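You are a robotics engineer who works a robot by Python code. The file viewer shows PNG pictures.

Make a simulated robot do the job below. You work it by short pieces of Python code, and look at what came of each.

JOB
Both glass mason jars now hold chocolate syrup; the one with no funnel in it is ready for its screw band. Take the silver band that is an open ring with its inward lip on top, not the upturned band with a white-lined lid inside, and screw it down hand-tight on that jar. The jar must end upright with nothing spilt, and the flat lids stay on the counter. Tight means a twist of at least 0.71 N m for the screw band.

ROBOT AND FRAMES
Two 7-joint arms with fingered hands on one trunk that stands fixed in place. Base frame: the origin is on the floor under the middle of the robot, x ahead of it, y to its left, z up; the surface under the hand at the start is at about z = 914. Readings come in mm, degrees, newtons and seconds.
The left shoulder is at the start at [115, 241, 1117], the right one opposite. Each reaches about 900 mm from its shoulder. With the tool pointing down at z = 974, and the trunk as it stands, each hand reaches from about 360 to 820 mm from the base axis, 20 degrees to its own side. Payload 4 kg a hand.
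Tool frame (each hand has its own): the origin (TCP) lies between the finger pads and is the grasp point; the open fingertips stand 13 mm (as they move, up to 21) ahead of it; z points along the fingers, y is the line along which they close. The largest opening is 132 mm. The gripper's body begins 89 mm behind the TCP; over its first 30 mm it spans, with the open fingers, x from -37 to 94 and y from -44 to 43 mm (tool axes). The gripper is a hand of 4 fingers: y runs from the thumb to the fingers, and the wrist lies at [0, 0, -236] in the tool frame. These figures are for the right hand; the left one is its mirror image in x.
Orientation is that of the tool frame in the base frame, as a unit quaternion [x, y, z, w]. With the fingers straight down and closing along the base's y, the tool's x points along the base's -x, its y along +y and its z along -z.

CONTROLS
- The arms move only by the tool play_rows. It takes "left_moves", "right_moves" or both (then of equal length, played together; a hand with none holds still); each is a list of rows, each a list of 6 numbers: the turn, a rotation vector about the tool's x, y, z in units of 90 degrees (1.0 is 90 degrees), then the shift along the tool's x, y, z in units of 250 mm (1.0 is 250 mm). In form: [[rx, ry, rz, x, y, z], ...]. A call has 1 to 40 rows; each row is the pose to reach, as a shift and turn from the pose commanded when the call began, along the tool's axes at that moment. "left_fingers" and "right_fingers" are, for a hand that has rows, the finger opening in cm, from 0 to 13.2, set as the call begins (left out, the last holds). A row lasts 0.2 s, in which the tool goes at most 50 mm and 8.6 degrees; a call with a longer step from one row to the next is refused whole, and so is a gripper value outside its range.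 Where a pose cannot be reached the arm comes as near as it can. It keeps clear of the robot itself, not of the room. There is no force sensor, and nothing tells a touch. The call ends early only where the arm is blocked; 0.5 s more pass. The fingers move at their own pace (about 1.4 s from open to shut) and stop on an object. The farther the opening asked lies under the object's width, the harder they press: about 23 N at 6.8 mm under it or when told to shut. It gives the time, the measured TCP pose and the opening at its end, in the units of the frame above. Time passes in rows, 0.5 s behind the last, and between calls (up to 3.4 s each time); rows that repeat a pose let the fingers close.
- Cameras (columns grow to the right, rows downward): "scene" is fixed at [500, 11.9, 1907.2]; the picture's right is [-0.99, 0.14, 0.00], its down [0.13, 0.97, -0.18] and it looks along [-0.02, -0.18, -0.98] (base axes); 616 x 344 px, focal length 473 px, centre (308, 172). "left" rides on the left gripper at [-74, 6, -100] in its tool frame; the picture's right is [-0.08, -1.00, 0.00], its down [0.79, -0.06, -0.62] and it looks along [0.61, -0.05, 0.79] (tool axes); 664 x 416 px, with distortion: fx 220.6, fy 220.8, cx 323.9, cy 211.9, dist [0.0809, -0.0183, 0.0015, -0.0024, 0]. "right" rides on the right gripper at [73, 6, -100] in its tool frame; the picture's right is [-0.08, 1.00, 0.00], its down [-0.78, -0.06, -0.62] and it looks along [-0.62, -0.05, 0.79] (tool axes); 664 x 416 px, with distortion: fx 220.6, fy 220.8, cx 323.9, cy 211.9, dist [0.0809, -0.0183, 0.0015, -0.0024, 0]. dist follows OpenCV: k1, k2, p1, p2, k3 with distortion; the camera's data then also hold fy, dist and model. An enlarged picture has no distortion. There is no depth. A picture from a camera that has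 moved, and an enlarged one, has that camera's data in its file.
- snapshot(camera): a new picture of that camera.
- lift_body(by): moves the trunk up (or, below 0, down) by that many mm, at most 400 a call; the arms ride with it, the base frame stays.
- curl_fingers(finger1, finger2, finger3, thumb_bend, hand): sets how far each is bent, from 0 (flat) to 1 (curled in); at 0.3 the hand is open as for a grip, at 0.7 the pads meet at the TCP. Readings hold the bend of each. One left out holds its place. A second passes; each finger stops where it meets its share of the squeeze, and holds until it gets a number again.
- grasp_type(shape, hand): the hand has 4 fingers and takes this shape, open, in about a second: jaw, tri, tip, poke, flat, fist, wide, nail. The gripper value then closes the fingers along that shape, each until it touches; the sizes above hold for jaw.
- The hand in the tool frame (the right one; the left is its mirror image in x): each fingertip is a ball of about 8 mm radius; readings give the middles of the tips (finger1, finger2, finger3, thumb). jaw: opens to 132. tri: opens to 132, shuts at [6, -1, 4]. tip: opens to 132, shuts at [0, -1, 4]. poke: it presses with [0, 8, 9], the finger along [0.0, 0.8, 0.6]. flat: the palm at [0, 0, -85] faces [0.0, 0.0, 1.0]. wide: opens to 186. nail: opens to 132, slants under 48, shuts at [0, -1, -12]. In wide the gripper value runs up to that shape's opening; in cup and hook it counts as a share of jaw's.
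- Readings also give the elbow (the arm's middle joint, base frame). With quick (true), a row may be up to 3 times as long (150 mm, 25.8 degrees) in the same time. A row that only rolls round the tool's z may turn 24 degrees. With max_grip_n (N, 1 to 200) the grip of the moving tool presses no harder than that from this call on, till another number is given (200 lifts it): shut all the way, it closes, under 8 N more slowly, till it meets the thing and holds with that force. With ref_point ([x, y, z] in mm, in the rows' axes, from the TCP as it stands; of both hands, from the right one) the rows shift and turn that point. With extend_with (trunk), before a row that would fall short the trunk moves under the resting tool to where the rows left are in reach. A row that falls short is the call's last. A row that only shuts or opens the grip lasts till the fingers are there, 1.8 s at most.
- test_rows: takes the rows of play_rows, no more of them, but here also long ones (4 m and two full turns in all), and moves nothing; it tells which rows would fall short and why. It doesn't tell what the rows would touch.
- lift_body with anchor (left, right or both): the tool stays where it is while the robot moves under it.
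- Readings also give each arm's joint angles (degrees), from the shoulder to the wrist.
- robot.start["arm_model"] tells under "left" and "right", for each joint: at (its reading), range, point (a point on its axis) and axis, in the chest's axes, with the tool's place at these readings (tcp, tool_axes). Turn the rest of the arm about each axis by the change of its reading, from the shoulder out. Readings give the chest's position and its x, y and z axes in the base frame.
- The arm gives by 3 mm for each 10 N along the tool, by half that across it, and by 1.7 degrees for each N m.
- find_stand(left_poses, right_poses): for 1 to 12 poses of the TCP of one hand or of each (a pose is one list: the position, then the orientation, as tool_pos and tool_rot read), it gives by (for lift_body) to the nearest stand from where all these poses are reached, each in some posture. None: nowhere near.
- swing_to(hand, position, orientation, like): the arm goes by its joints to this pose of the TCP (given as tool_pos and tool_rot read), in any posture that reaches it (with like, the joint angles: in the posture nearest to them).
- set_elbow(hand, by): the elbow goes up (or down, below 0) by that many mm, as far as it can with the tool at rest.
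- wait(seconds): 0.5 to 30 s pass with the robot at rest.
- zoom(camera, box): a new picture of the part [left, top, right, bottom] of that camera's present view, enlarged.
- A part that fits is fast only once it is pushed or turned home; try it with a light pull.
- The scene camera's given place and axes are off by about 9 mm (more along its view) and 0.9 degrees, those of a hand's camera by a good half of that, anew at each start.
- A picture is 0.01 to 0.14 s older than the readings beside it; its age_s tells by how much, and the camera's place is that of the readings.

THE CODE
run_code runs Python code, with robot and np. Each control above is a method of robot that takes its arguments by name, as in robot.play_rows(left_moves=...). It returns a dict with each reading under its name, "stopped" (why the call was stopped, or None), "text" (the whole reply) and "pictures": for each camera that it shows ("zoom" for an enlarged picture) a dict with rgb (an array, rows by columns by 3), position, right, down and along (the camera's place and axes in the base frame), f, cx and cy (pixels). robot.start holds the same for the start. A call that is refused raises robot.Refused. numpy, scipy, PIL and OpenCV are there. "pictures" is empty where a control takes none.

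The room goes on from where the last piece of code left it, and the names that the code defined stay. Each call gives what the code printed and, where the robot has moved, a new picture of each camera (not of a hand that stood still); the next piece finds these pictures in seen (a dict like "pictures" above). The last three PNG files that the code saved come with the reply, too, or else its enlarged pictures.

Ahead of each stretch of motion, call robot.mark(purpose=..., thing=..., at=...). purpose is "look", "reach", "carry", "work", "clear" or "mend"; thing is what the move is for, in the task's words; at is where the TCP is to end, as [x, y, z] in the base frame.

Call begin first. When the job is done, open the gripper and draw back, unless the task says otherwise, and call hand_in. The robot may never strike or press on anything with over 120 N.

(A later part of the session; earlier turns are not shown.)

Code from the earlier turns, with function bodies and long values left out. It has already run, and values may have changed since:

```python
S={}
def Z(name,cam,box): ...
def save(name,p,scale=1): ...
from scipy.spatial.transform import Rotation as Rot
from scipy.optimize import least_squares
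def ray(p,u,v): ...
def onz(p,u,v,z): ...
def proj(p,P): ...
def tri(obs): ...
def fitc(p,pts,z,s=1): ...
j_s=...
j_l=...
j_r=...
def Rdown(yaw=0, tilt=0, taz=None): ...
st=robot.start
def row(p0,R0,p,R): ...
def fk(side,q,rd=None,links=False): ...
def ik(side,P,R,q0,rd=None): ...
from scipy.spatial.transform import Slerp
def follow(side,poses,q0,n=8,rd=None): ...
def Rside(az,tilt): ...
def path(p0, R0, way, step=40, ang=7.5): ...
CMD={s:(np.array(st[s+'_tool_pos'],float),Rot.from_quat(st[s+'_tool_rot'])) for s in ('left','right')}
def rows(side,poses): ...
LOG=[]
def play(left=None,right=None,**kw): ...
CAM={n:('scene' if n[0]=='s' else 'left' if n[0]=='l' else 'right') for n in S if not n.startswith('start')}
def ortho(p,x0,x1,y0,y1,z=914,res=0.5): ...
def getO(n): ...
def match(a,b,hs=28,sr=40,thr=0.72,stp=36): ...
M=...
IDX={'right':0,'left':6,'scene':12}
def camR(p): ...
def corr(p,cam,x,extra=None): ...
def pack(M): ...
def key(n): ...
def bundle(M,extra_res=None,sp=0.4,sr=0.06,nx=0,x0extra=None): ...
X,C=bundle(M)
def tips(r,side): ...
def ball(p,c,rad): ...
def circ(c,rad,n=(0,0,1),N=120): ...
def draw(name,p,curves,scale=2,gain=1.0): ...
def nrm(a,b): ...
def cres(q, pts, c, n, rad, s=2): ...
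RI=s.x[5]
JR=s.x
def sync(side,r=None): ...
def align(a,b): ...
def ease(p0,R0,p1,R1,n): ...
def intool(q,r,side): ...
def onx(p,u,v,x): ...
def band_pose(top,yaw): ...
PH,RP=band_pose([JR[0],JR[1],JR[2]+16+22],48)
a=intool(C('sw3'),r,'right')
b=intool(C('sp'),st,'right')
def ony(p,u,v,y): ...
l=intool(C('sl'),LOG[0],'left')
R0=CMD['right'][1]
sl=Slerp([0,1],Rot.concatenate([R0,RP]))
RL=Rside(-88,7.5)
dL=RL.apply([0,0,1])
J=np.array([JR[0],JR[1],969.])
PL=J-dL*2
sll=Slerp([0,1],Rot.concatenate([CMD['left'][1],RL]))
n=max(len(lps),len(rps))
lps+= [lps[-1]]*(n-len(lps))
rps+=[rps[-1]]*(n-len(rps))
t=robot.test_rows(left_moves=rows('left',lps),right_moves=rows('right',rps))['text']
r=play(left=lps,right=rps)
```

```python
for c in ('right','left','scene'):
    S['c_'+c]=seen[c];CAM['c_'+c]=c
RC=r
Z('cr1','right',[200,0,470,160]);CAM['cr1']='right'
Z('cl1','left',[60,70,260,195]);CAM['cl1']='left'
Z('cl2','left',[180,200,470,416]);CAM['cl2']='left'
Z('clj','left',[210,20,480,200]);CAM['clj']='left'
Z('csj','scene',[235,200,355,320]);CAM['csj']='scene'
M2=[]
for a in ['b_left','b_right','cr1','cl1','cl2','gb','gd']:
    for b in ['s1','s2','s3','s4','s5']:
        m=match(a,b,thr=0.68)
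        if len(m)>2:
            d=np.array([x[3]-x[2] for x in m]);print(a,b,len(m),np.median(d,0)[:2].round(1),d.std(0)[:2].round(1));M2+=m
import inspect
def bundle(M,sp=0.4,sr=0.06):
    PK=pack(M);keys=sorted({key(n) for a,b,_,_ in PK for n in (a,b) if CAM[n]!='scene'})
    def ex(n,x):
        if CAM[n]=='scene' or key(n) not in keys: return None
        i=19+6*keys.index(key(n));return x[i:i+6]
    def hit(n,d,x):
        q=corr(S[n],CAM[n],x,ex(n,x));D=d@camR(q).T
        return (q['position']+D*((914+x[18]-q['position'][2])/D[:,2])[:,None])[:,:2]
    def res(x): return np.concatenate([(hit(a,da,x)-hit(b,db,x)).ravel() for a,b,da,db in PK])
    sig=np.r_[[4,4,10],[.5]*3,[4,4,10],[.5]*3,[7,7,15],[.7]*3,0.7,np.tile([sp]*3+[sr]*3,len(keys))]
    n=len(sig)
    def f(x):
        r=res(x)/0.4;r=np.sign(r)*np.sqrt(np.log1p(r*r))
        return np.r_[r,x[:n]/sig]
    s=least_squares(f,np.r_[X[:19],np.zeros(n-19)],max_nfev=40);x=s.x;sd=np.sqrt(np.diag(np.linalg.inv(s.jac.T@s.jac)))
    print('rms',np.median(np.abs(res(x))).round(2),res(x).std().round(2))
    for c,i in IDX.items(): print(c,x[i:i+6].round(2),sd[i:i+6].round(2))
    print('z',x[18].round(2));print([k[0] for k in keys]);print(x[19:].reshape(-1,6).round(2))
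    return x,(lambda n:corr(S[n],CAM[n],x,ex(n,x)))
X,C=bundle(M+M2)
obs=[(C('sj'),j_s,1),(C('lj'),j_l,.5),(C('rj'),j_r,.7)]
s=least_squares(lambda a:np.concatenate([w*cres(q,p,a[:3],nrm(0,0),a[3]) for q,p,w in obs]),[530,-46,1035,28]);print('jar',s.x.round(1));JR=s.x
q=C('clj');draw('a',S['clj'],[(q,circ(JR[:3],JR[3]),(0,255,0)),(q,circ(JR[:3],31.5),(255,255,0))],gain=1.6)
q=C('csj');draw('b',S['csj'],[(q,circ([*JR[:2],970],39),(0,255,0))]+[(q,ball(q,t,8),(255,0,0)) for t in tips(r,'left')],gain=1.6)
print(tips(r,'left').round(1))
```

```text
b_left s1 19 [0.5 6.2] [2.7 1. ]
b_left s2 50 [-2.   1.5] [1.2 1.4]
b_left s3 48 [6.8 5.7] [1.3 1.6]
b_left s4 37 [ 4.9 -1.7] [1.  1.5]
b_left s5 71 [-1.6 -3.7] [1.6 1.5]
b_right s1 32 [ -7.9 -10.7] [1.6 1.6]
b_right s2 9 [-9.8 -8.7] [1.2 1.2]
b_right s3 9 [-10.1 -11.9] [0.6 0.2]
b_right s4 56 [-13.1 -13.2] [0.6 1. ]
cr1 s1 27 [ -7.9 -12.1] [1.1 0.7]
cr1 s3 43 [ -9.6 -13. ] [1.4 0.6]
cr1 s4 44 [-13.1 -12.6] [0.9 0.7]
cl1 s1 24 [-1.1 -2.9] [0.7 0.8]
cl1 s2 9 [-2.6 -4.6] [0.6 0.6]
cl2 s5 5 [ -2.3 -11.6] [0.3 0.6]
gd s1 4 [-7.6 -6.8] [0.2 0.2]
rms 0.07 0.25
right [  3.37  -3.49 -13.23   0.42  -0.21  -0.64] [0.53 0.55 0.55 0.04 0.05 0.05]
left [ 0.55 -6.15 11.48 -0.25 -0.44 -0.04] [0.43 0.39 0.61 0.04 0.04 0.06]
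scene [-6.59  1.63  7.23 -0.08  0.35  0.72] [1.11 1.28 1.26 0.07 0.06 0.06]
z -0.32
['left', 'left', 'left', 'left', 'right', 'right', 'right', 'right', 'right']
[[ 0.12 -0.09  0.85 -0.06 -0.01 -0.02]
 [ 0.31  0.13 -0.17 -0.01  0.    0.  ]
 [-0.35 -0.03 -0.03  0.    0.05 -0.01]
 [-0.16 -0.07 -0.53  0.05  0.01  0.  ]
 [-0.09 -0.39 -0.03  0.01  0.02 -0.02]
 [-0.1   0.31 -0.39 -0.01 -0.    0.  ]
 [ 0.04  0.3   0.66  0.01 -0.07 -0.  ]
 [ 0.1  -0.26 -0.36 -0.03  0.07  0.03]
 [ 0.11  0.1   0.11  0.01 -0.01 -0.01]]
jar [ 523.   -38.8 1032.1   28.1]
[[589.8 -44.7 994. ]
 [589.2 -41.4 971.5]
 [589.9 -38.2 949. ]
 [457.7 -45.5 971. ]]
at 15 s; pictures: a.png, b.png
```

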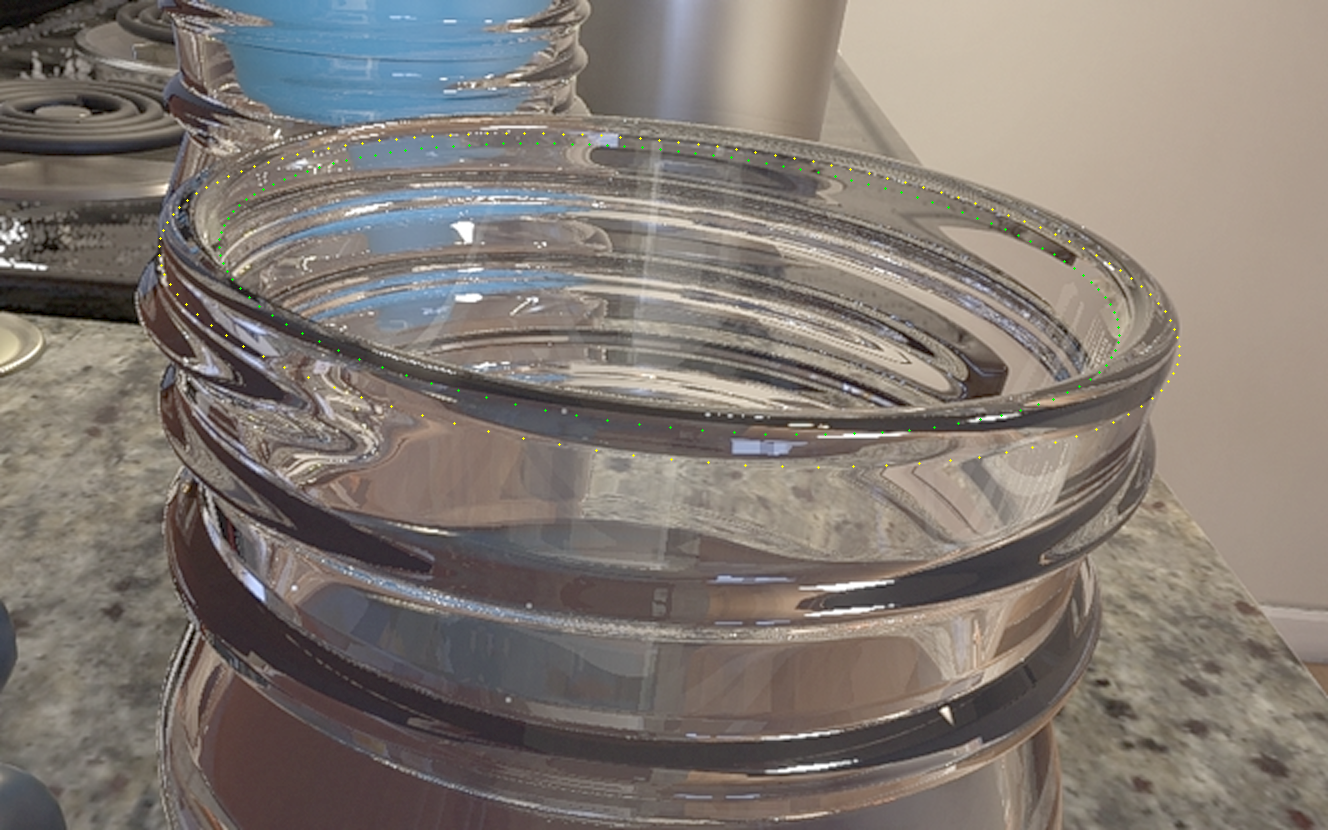

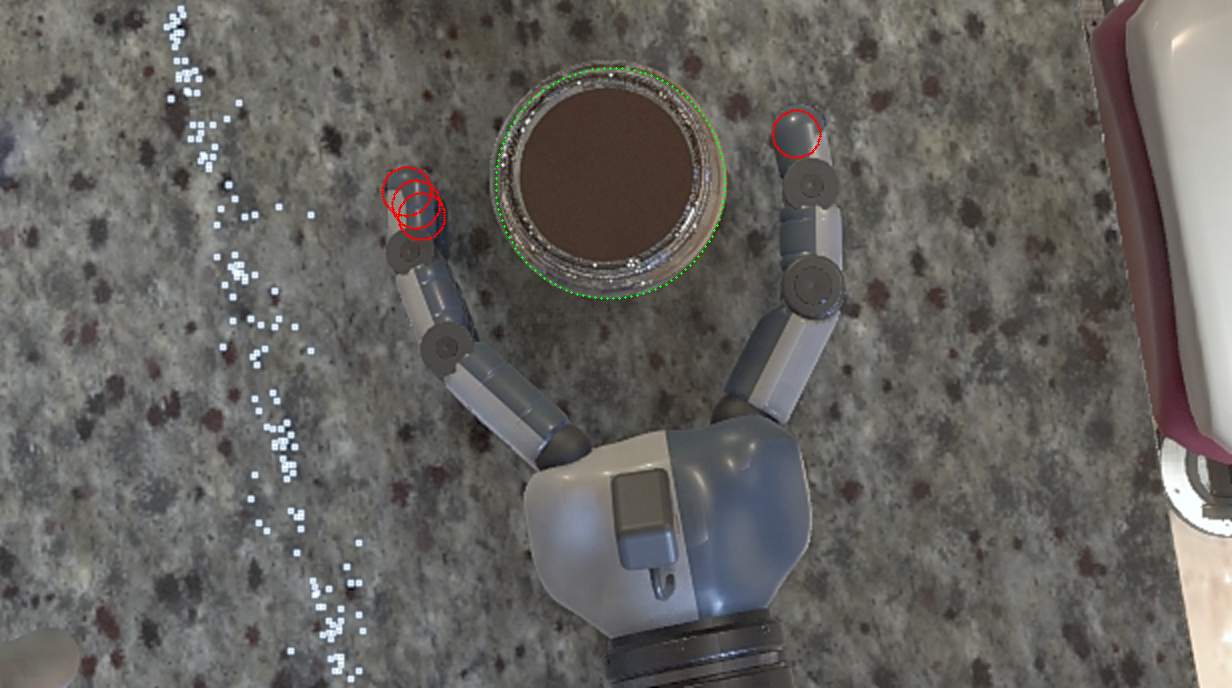

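```python
Z('cb','right',[220,130,420,260]);CAM['cb']='right'
print('band shift in hand image',np.abs(S['cb']['rgb'].astype(int)-S['gd']['rgb'])[80:110,250:350].mean())
sync('left');sync('right')
PH,RP=band_pose([JR[0],JR[1],1034+16+14],48)
R0=CMD['right'][1];sl=Slerp([0,1],Rot.concatenate([R0,RP]))
rps=path(*CMD['right'],[([449,-178,1108],sl(.4)),([474,-92,1111],sl(.8)),([513,-43,1090],RP),(PH+[0,0,6],RP)],step=23)+[(PH,RP)]
pl,Rl=CMD['left'];lps=[(pl+[-.8,0,-2.4],Rl)]*len(rps)
t=robot.test_rows(left_moves=rows('left',lps),right_moves=rows('right',rps))['text'];print(len(rps),t)
assert 'every row is in reach' in t
robot.mark(purpose='carry',thing='silver screw band',at=[521,-35,1040])
r=play(left=lps,right=rps,left_fingers=0)
for n,c,b in [('dl','left',[190,0,490,188]),('dr','right',[220,110,420,260]),('ds','scene',[245,190,345,280])]:
    Z(n,c,b);CAM[n]=c
for k,n in zip('abc',('dl','dr','ds')): draw(k,S[n],[],gain=1.5)
```

```text
band shift in hand image 20.920222222222222
13 every row is in reach
left fingertips at the last pose, as now bent (base frame): [[588.0, -44.0, 990.0], [588.0, -41.0, 967.0], [588.0, -38.0, 944.0], [456.0, -45.0, 967.0]]
right fingertips at the last pose, as now bent (base frame): [[450.0, 4.0, 1052.0], [497.0, -9.0, 1059.0], [478.0, 35.0, 1070.0], [558.0, -66.0, 1062.0]]
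left err [ 1.7  0.4 -0.4] [0.23 0.11 0.12]
right err [ 2.  -0.2  1.9] [ 0.26 -0.05  0.01]
time_s: 18.3
left_tool_pos: [525.2, -38.6, 968.6]
left_tool_rot: [0.522, 0.542, -0.456, 0.476]
left_opening: 70.3
left_shape: jaw
left_bend: [0.5, 0.5, 0.5, 0.48]
left_fingertips: [[-23.2, 41.3, 5.3], [-0.9, 40.8, 4.7], [22.5, 42.0, 5.1], [0.4, -46.8, 2.8]]
left_joint angles: [82.2, 46.3, 96.4, 111.3, -28.3, -23.3, 8.4]
left_elbow: [350.6, 469.3, 1025.2]
right_tool_pos: [522.5, -35.2, 1064.3]
right_tool_rot: [-0.398, 0.893, 0.084, 0.192]
right_opening: 64.5
right_shape: tip
right_bend: [0.24, 0.53, 0.24, 0.48]
right_fingertips: [[22.9, 79.4, 3.4], [0.0, 36.2, 5.0], [-23.2, 80.3, 3.4], [0.2, -46.1, 2.7]]
right_joint angles: [144.7, 33.0, 71.8, 115.7, -69.7, -60.4, -59.1]
right_elbow: [348.8, -403.9, 1312.7]
left joints allow a turn about the tool's z of: [210.0, -240.0]
right joints allow a turn about the tool's z of: [250.0, -110.0]
trunk travel left (down, up): [-137.0, 214.0]
chest position: [93.9, -0.2, 1125.0]
chest axes: [[0.9698, 0.0, -0.244], [0.0, 1.0, 0.0001], [0.244, -0.0001, 0.9698]]
at 18 s; pictures: scene, right, left, a.png, b.png, c.png
```

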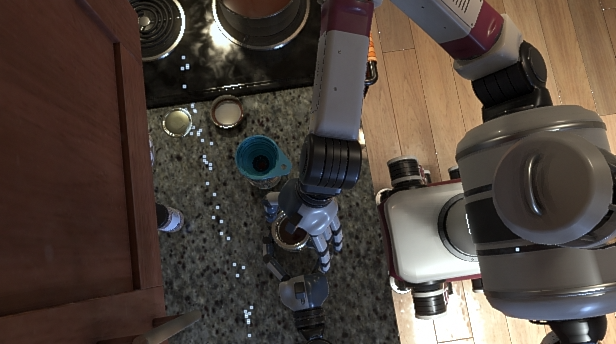

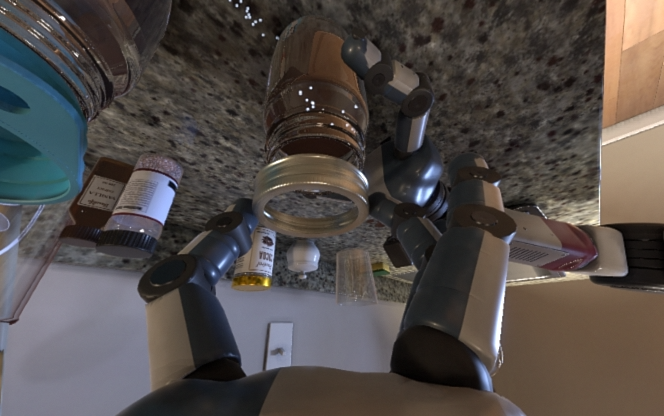

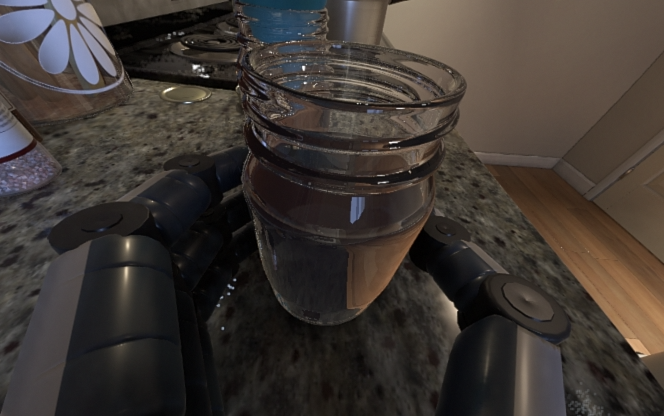

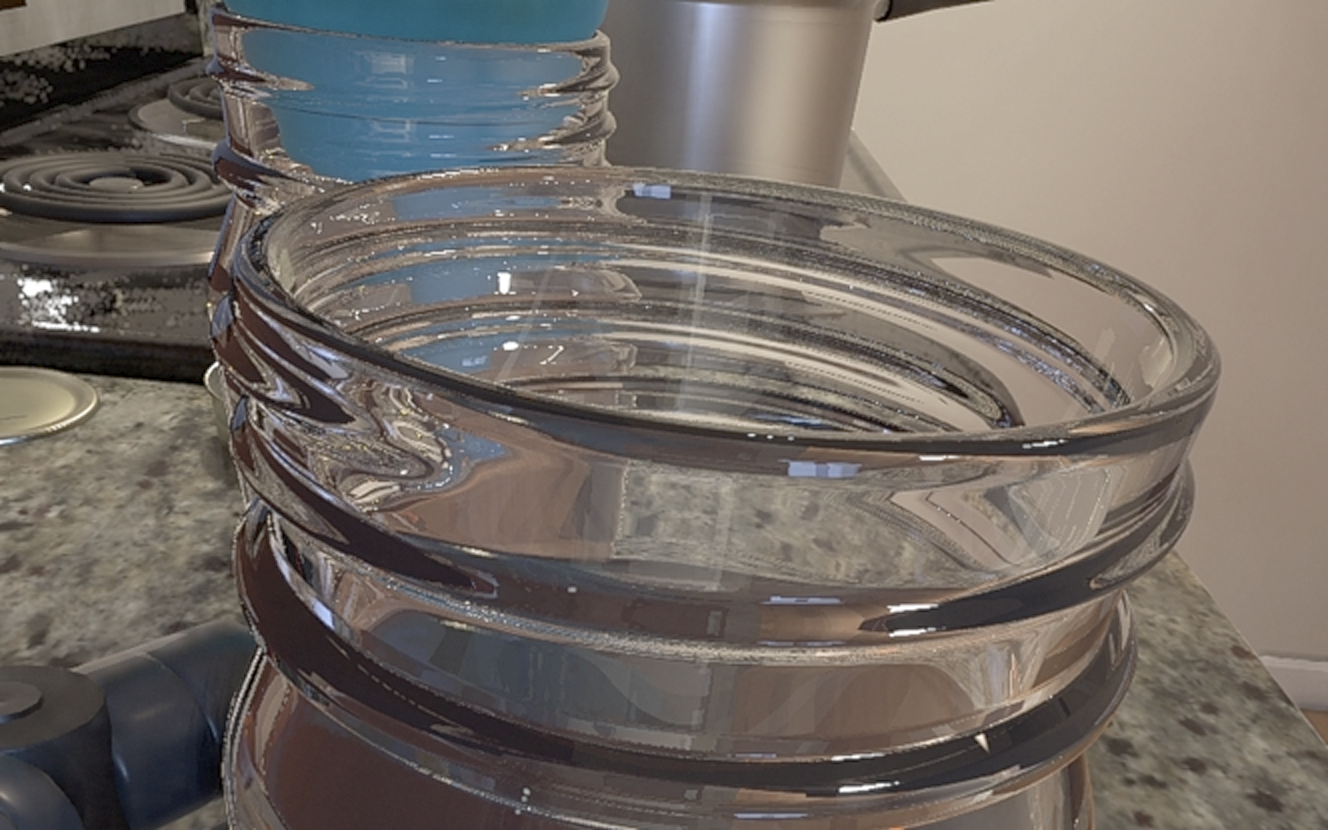

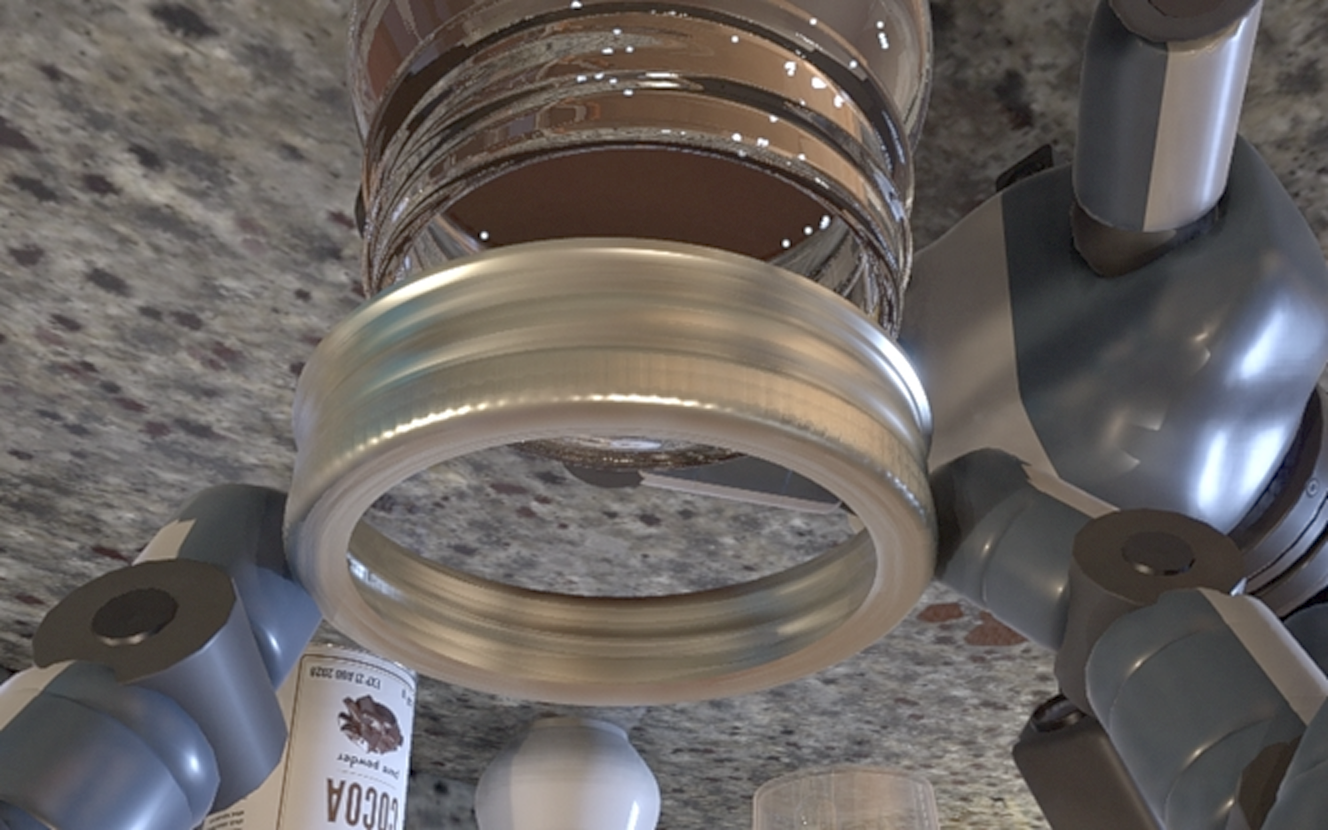

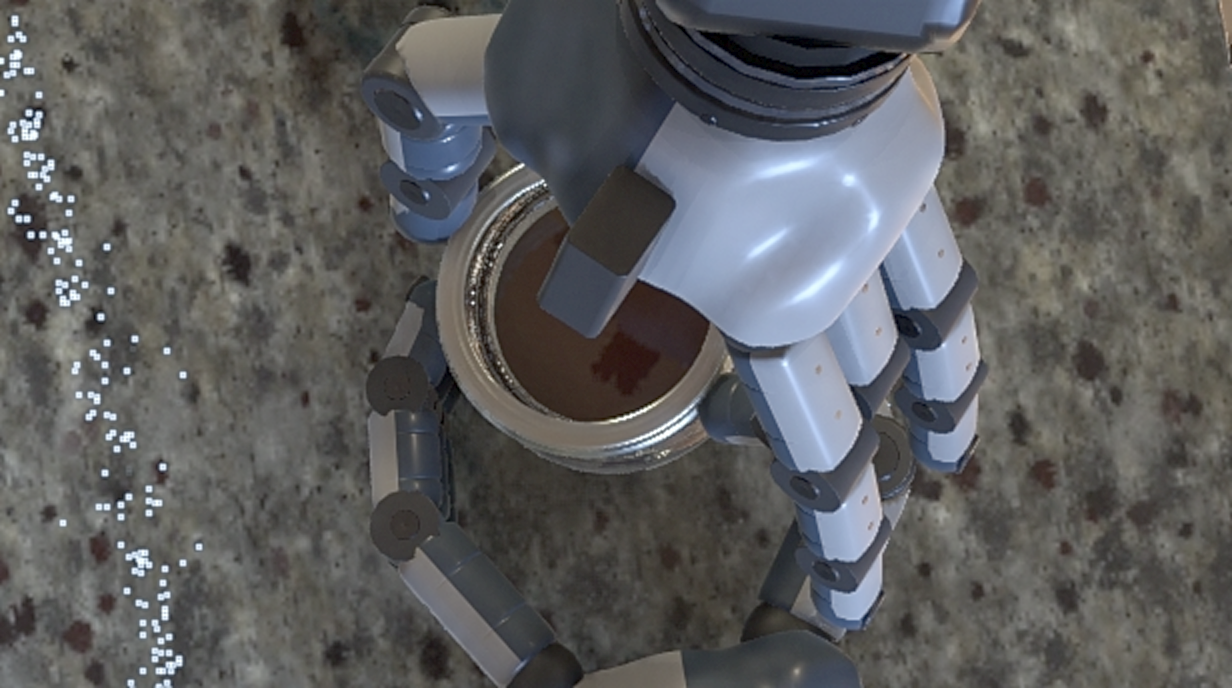

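```python
RD=r
for c in ('right','left','scene'):
    S['d_'+c]=seen[c];CAM['d_'+c]=c
# band
in_d=[(620,427),(520,438),(420,472),(365,515),(347,555),(370,605),(450,655),(540,675),(620,680),(720,672),(810,640),(862,598),(877,558),(855,512),(790,468),(710,438)]
q=C('dr');p,R=np.array(r['right_tool_pos']),Rot.from_quat(r['right_tool_rot'])
s=least_squares(lambda a:cres(q,in_d,a[:3],nrm(a[3],a[4]),RI),[*(p+[0,0,3]),0,0]);print('band',s.x.round(3),np.abs(s.fun).max().round(2),np.degrees(np.arctan(s.x[3:5])));BD=s.x
print('in tool',R.inv().apply(s.x[:3]-p).round(1),R.inv().apply(nrm(*s.x[3:5])).round(3))
# jar rim outer silhouette
o_b=[(160,235),(185,185),(260,140),(380,120),(520,114),(680,123),(850,146),(1000,187),(1110,240),(1165,290),(1179,330)]
o_d=[(238,262),(270,218),(350,183),(450,169),(570,167),(720,175),(880,198),(1030,238),(1140,285),(1200,335),(1220,375)]
n_b=[(430,372),(560,397),(700,411),(850,414),(980,403)]
n_d=[(490,385),(620,412),(760,429),(900,435),(1030,428)]
for nm,o,nn in (('clj',o_b,n_b),('dl',o_d,n_d)):
    q=C(nm)
    s=least_squares(lambda a:np.r_[cres(q,o,a[:3],nrm(0,0),31.3),cres(q,nn,a[:3],nrm(0,0),29.3)],[523,-39,1034]);print(nm,s.x.round(1),np.abs(s.fun).max().round(2))
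    s=least_squares(lambda a:np.r_[cres(q,o,a[:3],nrm(a[3],a[4]),31.3),cres(q,nn,a[:3],nrm(a[3],a[4]),29.3)],[523,-39,1034,0,0]);print(nm,s.x[:3].round(1),np.degrees(s.x[3:]).round(2),np.abs(s.fun).max().round(2))
jr_in=[(620,146),(540,156),(480,182),(445,208),(700,152),(770,178),(830,215)]
jr_far=[(520,452),(580,466),(640,470),(700,466),(740,458)]
js=[(497,315),(505,270),(530,228),(510,370),(550,408),(600,421),(650,410),(690,375)]
s=least_squares(lambda a:np.r_[cres(C('dl'),o_d,a[:3],nrm(0,0),31.3),cres(C('dl'),n_d,a[:3],nrm(0,0),29.3),cres(C('dr'),jr_in,a[:3],nrm(0,0),28.3),cres(C('dr'),jr_far,a[:3],nrm(0,0),31)],[523,-39,1034]);print('joint',s.x.round(1),s.fun.round(1));JD=s.x
s=least_squares(lambda a:np.r_[cres(C('dr'),jr_in,a[:3],nrm(0,0),28.3),cres(C('dr'),jr_far,a[:3],nrm(0,0),31)],[523,-39,1034]);print('right only',s.x.round(1),s.fun.round(1))
s=least_squares(lambda a:cres(C('ds'),js,np.r_[a,1032.1],nrm(0,0),28.1),[523,-39]);print('scene now',s.x.round(1),s.fun.round(1))
s=least_squares(lambda a:cres(C('sj'),j_s,np.r_[a,1032.1],nrm(0,0),28.1),[523,-39]);print('scene before',s.x.round(1),s.fun.round(1))
Z('dl2','left',[180,200,470,416]);CAM['dl2']='left';Z('dr2','right',[230,0,420,170]);CAM['dr2']='right'
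for k,n in zip('abc',('cl2','dl2','dr2')):
    q=C(n);draw(k,S[n],[(q,circ([523,-38.8,919],35),(0,255,0)),(q,circ([523,-38.8,995],39),(255,255,0)),(q,circ(JD,28.3),(255,0,0))],gain=1.7)
```

```text
band [ 5.250260e+02 -3.889500e+01  1.064494e+03 -7.000000e-03 -3.000000e-03] 0.37 [-0.38567752 -0.16078899]
in tool [ 0.9 -4.4 -0.6] [-0.404  0.    -0.915]
clj [ 523.1  -39.2 1033.3] 0.31
clj [ 523.2  -39.6 1033.3] [0.25 0.37] 0.23
dl [ 520.1  -39.5 1030.9] 0.36
dl [ 520.   -39.6 1030.9] [-0.33  0.05] 0.27
joint [ 521.1  -38.1 1031.4] [-1.4 -1.  -0.3 -0.2 -0.3 -0.2 -0.1 -0.2 -0.3 -0.3  0.5 -0.2 -0.1 -0.1
 -0.   0.1  0.1  0.4  0.4  0.4 -0.1 -0.6 -0.6  0.8  0.7  0.6  0.6  0.5]
right only [ 520.7  -39.7 1033. ] [ 0.1  0.3  0.  -0.2  0.1 -0.2 -0.1 -0.1 -0.  -0.   0.1  0.2]
scene now [520.6 -39.7] [-0.6 -1.5 -1.7  0.8  0.8  0.1 -1.  -2.6]
scene before [522.8 -38.7] [-0.7 -0.  -0.4 -0.5 -0.5 -0.1 -0.4 -0.7 -0.6  0.  -0.1 -0.8]
at 18 s; pictures: a.png, b.png, c.png
```

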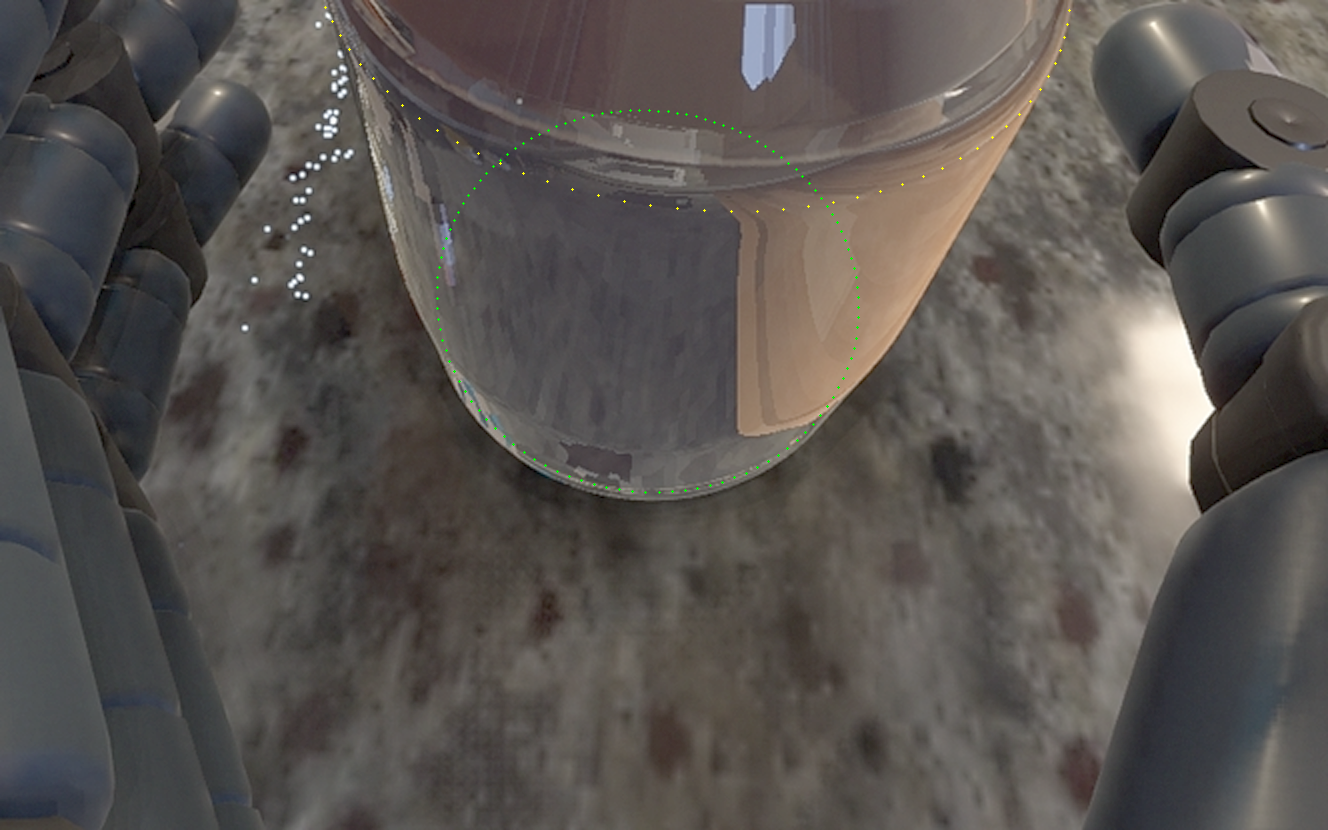

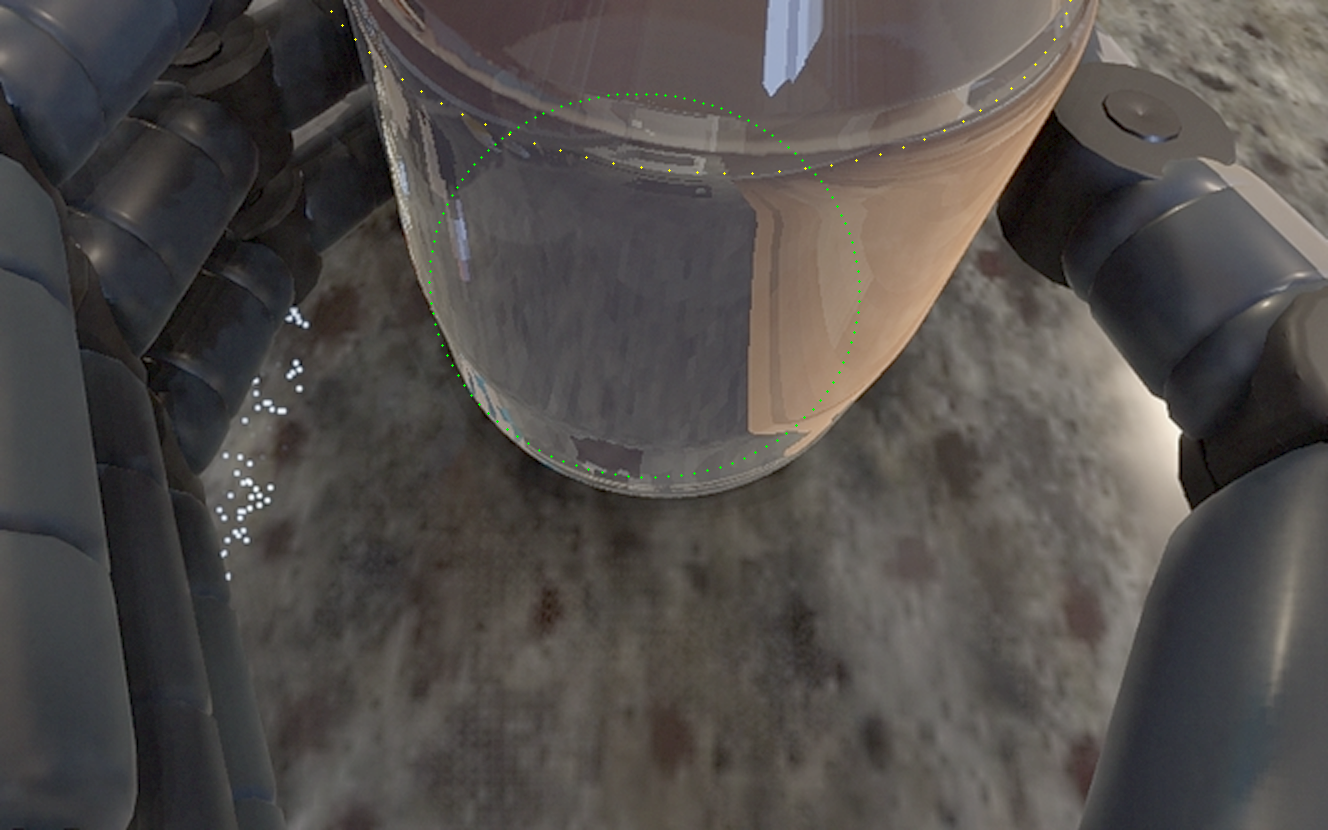

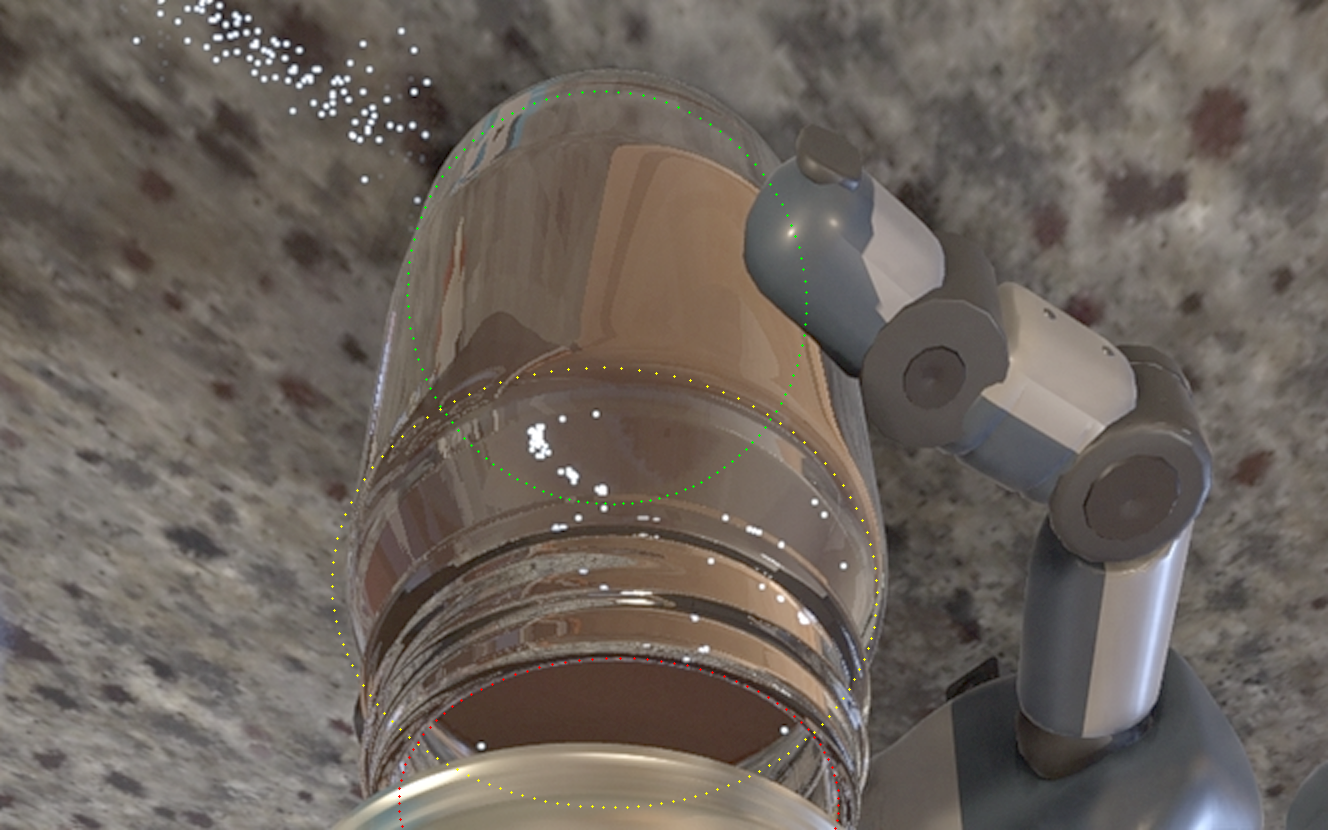

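```python
sync('right');p,R=CMD['right']
JD=np.array([520.7,-39.7,1033.2])
d=np.r_[JD[:2]-BD[:2],0];R1=align(nrm(*BD[3:5]),[0,0,1])*R
ps=[(p+d*k+[0,0,z],R1) for k,z in [(.7,-4),(1,-8),(1,-12),(1,-16),(1,-19),(1,-21)]]
r=play(right=ps)
def look(tag):
    for n,c,b in [(tag+'l','left',[190,0,490,188]),(tag+'r','right',[220,110,420,260]),(tag+'s','scene',[245,190,345,280])]:
        Z(n,c,b);CAM[n]=c
    for k,n in zip('abc','lrs'): draw(k,S[tag+n],[],gain=1.4)
look('e')
```

```text
right err [ 0.5 -0.5  0.2] [-0.29 -0.29 -0.47]
time_s: 20.0
left_tool_pos: [524.8, -38.5, 968.6]
left_tool_rot: [0.521, 0.542, -0.456, 0.477]
left_opening: 70.1
left_shape: jaw
left_bend: [0.5, 0.5, 0.5, 0.48]
left_fingertips: [[-23.2, 41.3, 5.3], [-0.9, 40.8, 4.7], [22.5, 42.0, 5.1], [0.4, -46.8, 2.8]]
left_joint angles: [80.4, 45.8, 96.6, 110.1, -28.0, -23.9, 7.3]
left_elbow: [350.2, 464.3, 1027.1]
right_tool_pos: [518.7, -36.5, 1043.5]
right_tool_rot: [-0.395, 0.895, 0.08, 0.19]
right_opening: 64.5
right_shape: tip
right_bend: [0.24, 0.53, 0.24, 0.48]
right_fingertips: [[22.9, 79.4, 3.4], [0.0, 36.2, 5.0], [-23.2, 80.3, 3.4], [0.2, -46.1, 2.7]]
right_joint angles: [141.1, 33.1, 71.0, 117.9, -74.2, -59.0, -56.0]
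right_elbow: [354.8, -401.7, 1302.4]
right joints allow a turn about the tool's z of: [250.0, -120.0]
trunk travel left (down, up): [-137.0, 214.0]
chest position: [88.9, 0.4, 1131.3]
chest axes: [[0.9737, -0.0001, -0.228], [0.0, 1.0, -0.0002], [0.228, 0.0002, 0.9737]]
at 20 s; pictures: scene, right, a.png, b.png, c.png
```

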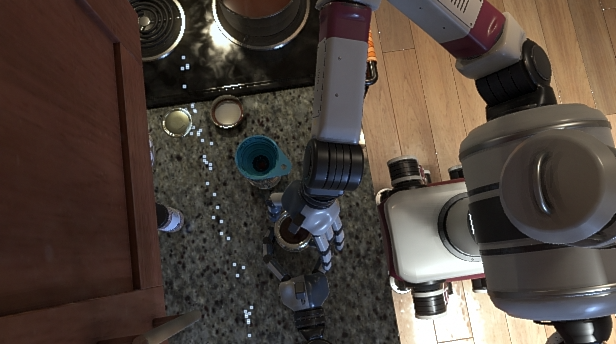

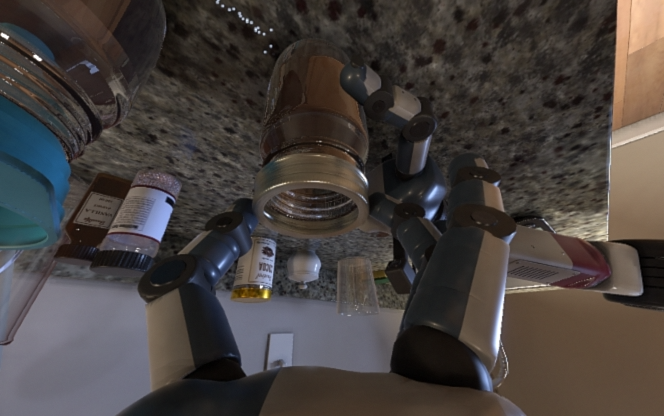

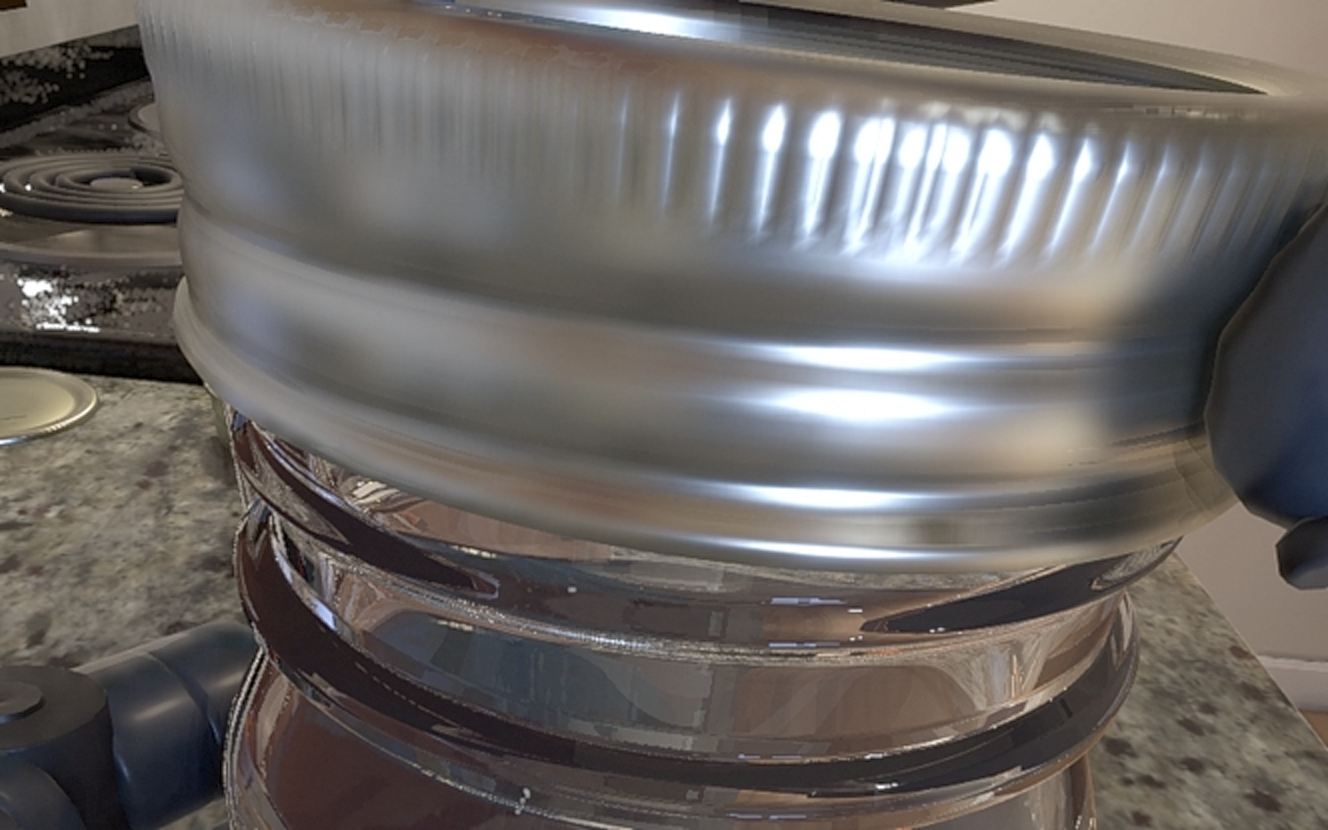

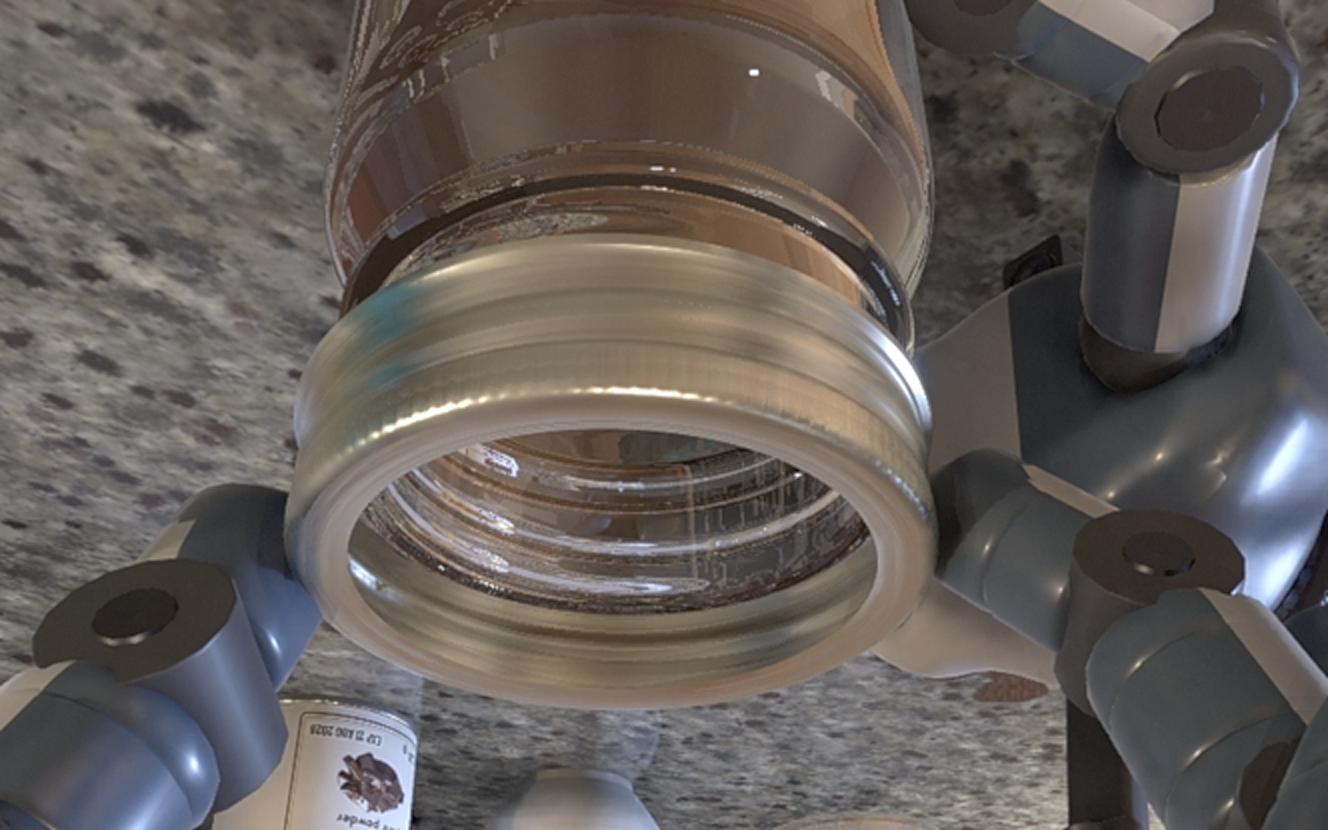

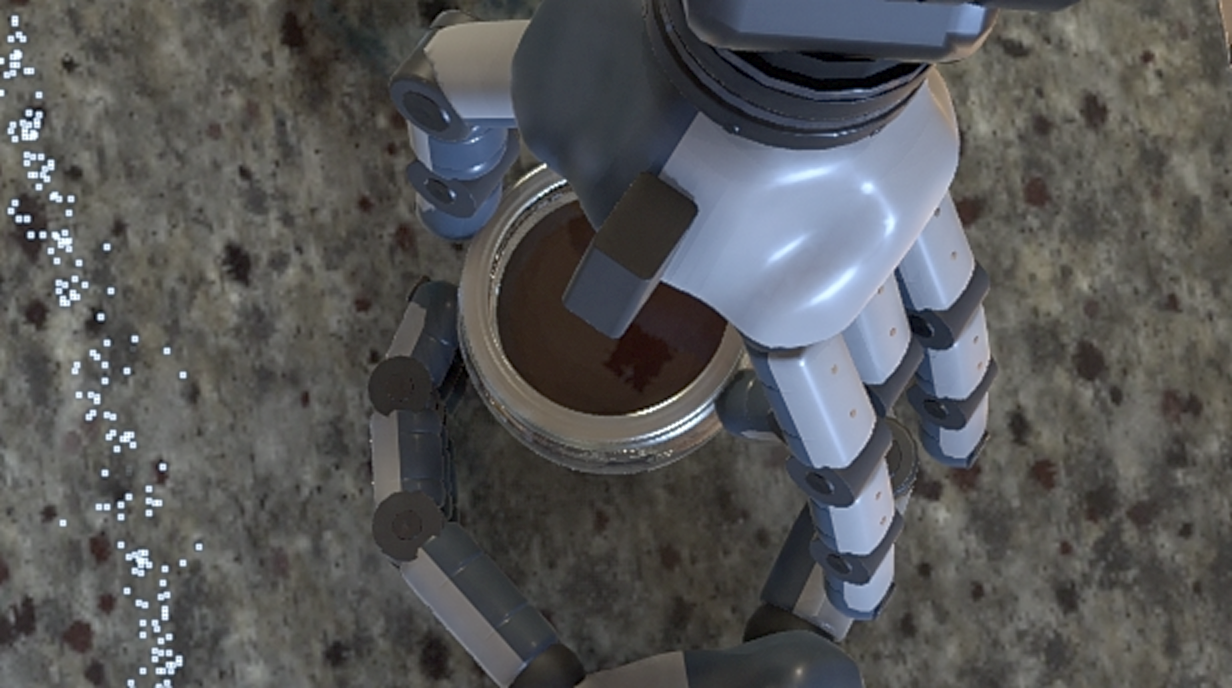

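```python
def edge_refine(p,q,P,w=5,gain=1):
    # snap projected curve points to the strongest nearby edge; returns picks in 2x pixels
    from scipy.ndimage import map_coordinates,gaussian_filter
    g=gaussian_filter(np.log(p['rgb'].astype(float)+15),(0.8,0.8,0));uv=proj(q,P);t=np.gradient(uv,axis=0);t/=np.linalg.norm(t,axis=1)[:,None];n=np.c_[-t[:,1],t[:,0]];out=[]
    s_=np.arange(-w,w+.01,.25)
    for a,b in zip(uv,n):
        xy=a+s_[:,None]*b-.5
        if xy.min()<1 or xy[:,0].max()>g.shape[1]-2 or xy[:,1].max()>g.shape[0]-2: continue
        v=np.array([map_coordinates(g[...,c],[xy[:,1],xy[:,0]],order=1) for c in range(3)])
        d=np.linalg.norm(np.gradient(v,axis=1),axis=0);out.append(tuple(2*(a+s_[d.argmax()]*b)))
    return out
def fit_band(n,x0,w=5):
    q=C(n);x=np.array(x0,float)
    for it in range(3):
        pk=edge_refine(S[n],q,circ(x[:3],RI,nrm(x[3],x[4]),90),w=w if it==0 else 3)
        s=least_squares(lambda a:cres(q,pk,a[:3],nrm(a[3],a[4]),RI),x,loss='cauchy',f_scale=.1);x=s.x
    print(n,'band top',x[:3].round(1),'tilt',np.degrees(np.arctan(x[3:])).round(2),'med res',np.median(np.abs(s.fun)).round(2));return x
BD2=fit_band('dr',BD)
p,R=np.array(r['right_tool_pos']),Rot.from_quat(r['right_tool_rot'])
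BE=fit_band('er',np.r_[p+R.apply([.9,-4.4,-.6]),0,0])
far=[(380,530),(440,570),(520,598),(620,613),(720,606),(800,580),(860,540)]
s=least_squares(lambda a:cres(C('er'),far,np.r_[a,1033.0],nrm(0,0),31),JD[:2]);print('rim',s.x.round(1),s.fun.round(1))
bl=[(174,315),(200,375),(280,435),(400,490),(550,535),(700,563),(850,574),(1000,570),(1120,552),(1200,528)]
s=least_squares(lambda a:cres(C('el'),bl,a[:3],nrm(0,0),35.6),[521,-39,1028]);print('left view bottom',s.x.round(1),s.fun.round(2))
s=least_squares(lambda a:cres(C('el'),bl,a[:3],nrm(a[3],a[4]),35.6),[521,-39,1028,0,0]);print(s.x[:3].round(1),np.degrees(s.x[3:]).round(1),s.fun.round(2))
q=C('el');s=least_squares(lambda a:np.r_[cres(q,o_d,a[:3],nrm(0,0),31.3),cres(q,n_d,a[:3],nrm(0,0),29.3)],[523,-39,1034]);print('rim in left',s.x.round(1))
bead=[(238,590),(290,680),(400,738),(550,780),(750,803),(950,790),(1080,738),(1135,660)]
s=least_squares(lambda a:cres(C('el'),bead,np.r_[s.x[:2],a[0]],nrm(0,0),a[1]),[1012,35]);print('bead',s.x.round(1),s.fun.round(2))
```

```text
dr band top [ 524.7  -39.2 1065.2] tilt [-0.13 -0.51] med res 0.05
er band top [ 520.3  -40.2 1044.1] tilt [ 0.93 -0.48] med res 0.12
rim [519.8 -39.4] [ 0.  -0.2 -0.2  0.2  0.3  0.  -0.3]
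left view bottom [ 519.2  -37.4 1029.5] [ 0.16 -0.17 -0.2  -0.05  0.1   0.21  0.16  0.07 -0.05 -0.12]
[ 519.3  -37.7 1030.3] [-0.2  1.9] [-0.02  0.06 -0.06 -0.05  0.01  0.07  0.02 -0.02 -0.04  0.02]
rim in left [ 519.9  -38.8 1032.4]
bead [1014.1   35. ] [ 0.04  0.88  0.29 -0.25 -0.48 -0.21 -0.1  -0.27]
at 20 s; pictures: none, as the robot has not moved
```

```python
p,R=CMD['right']
r=play(right=[(p+[-.2,.3,-1.5],R),(p+[-.3,.5,-3],R)])
look('f')
p,R=np.array(r['right_tool_pos']),Rot.from_quat(r['right_tool_rot'])
BF=fit_band('fr',BE-[0,0,1.5,0,0]);print(R.inv().apply(BF[:3]-p).round(1))
def fit_bottom(n,x0,w=12):
    q=C(n);x=np.array(x0,float)
    t=np.radians(np.linspace(40,140,40))
    for it in range(3):
        P=x[:3]+35.6*np.c_[np.cos(t),np.sin(t),0*t]
        pk=edge_refine(S[n],q,P,w=w if it==0 else 4)
        s=least_squares(lambda a:cres(q,pk,np.r_[a[0],x0[1],a[1]],nrm(0,0),35.6),x[[0,2]],loss='cauchy',f_scale=.1);x[[0,2]]=s.x
    print(n,x.round(1),np.median(np.abs(s.fun)).round(2));return x
```

```text
right err [0.9 1.7 0.4] [-0.16 -0.38 -0.31]
time_s: 20.8
left_tool_pos: [523.4, -38.5, 967.5]
left_tool_rot: [0.522, 0.541, -0.456, 0.477]
left_opening: 70.1
left_shape: jaw
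left_bend: [0.5, 0.5, 0.5, 0.48]
left_fingertips: [[-23.2, 41.3, 5.3], [-0.9, 40.8, 4.7], [22.5, 42.0, 5.1], [0.2, -48.2, 3.1]]
left_joint angles: [80.4, 45.8, 96.6, 110.2, -28.1, -23.9, 7.3]
left_elbow: [350.2, 464.3, 1027.1]
right_tool_pos: [518.8, -33.8, 1040.7]
right_tool_rot: [-0.396, 0.894, 0.081, 0.191]
right_opening: 64.6
right_shape: tip
right_bend: [0.24, 0.53, 0.24, 0.48]
right_fingertips: [[22.9, 79.4, 3.4], [0.0, 36.2, 5.0], [-23.2, 80.3, 3.4], [0.2, -46.1, 2.7]]
right_joint angles: [140.8, 33.1, 70.7, 118.2, -74.8, -58.3, -55.8]
right_elbow: [354.5, -409.3, 1304.4]
right joints allow a turn about the tool's z of: [260.0, -120.0]
trunk travel left (down, up): [-142.0, 209.0]
chest position: [88.8, 0.3, 1131.3]
chest axes: [[0.9737, 0.0, -0.2278], [0.0, 1.0, -0.0001], [0.2278, 0.0001, 0.9737]]
fr band top [ 519.8  -39.1 1042.5] tilt [-0.13 -0.12] med res 0.05
[ 2.2 -4.4 -3. ]
at 21 s; pictures: scene, right, a.png, b.png, c.png
```

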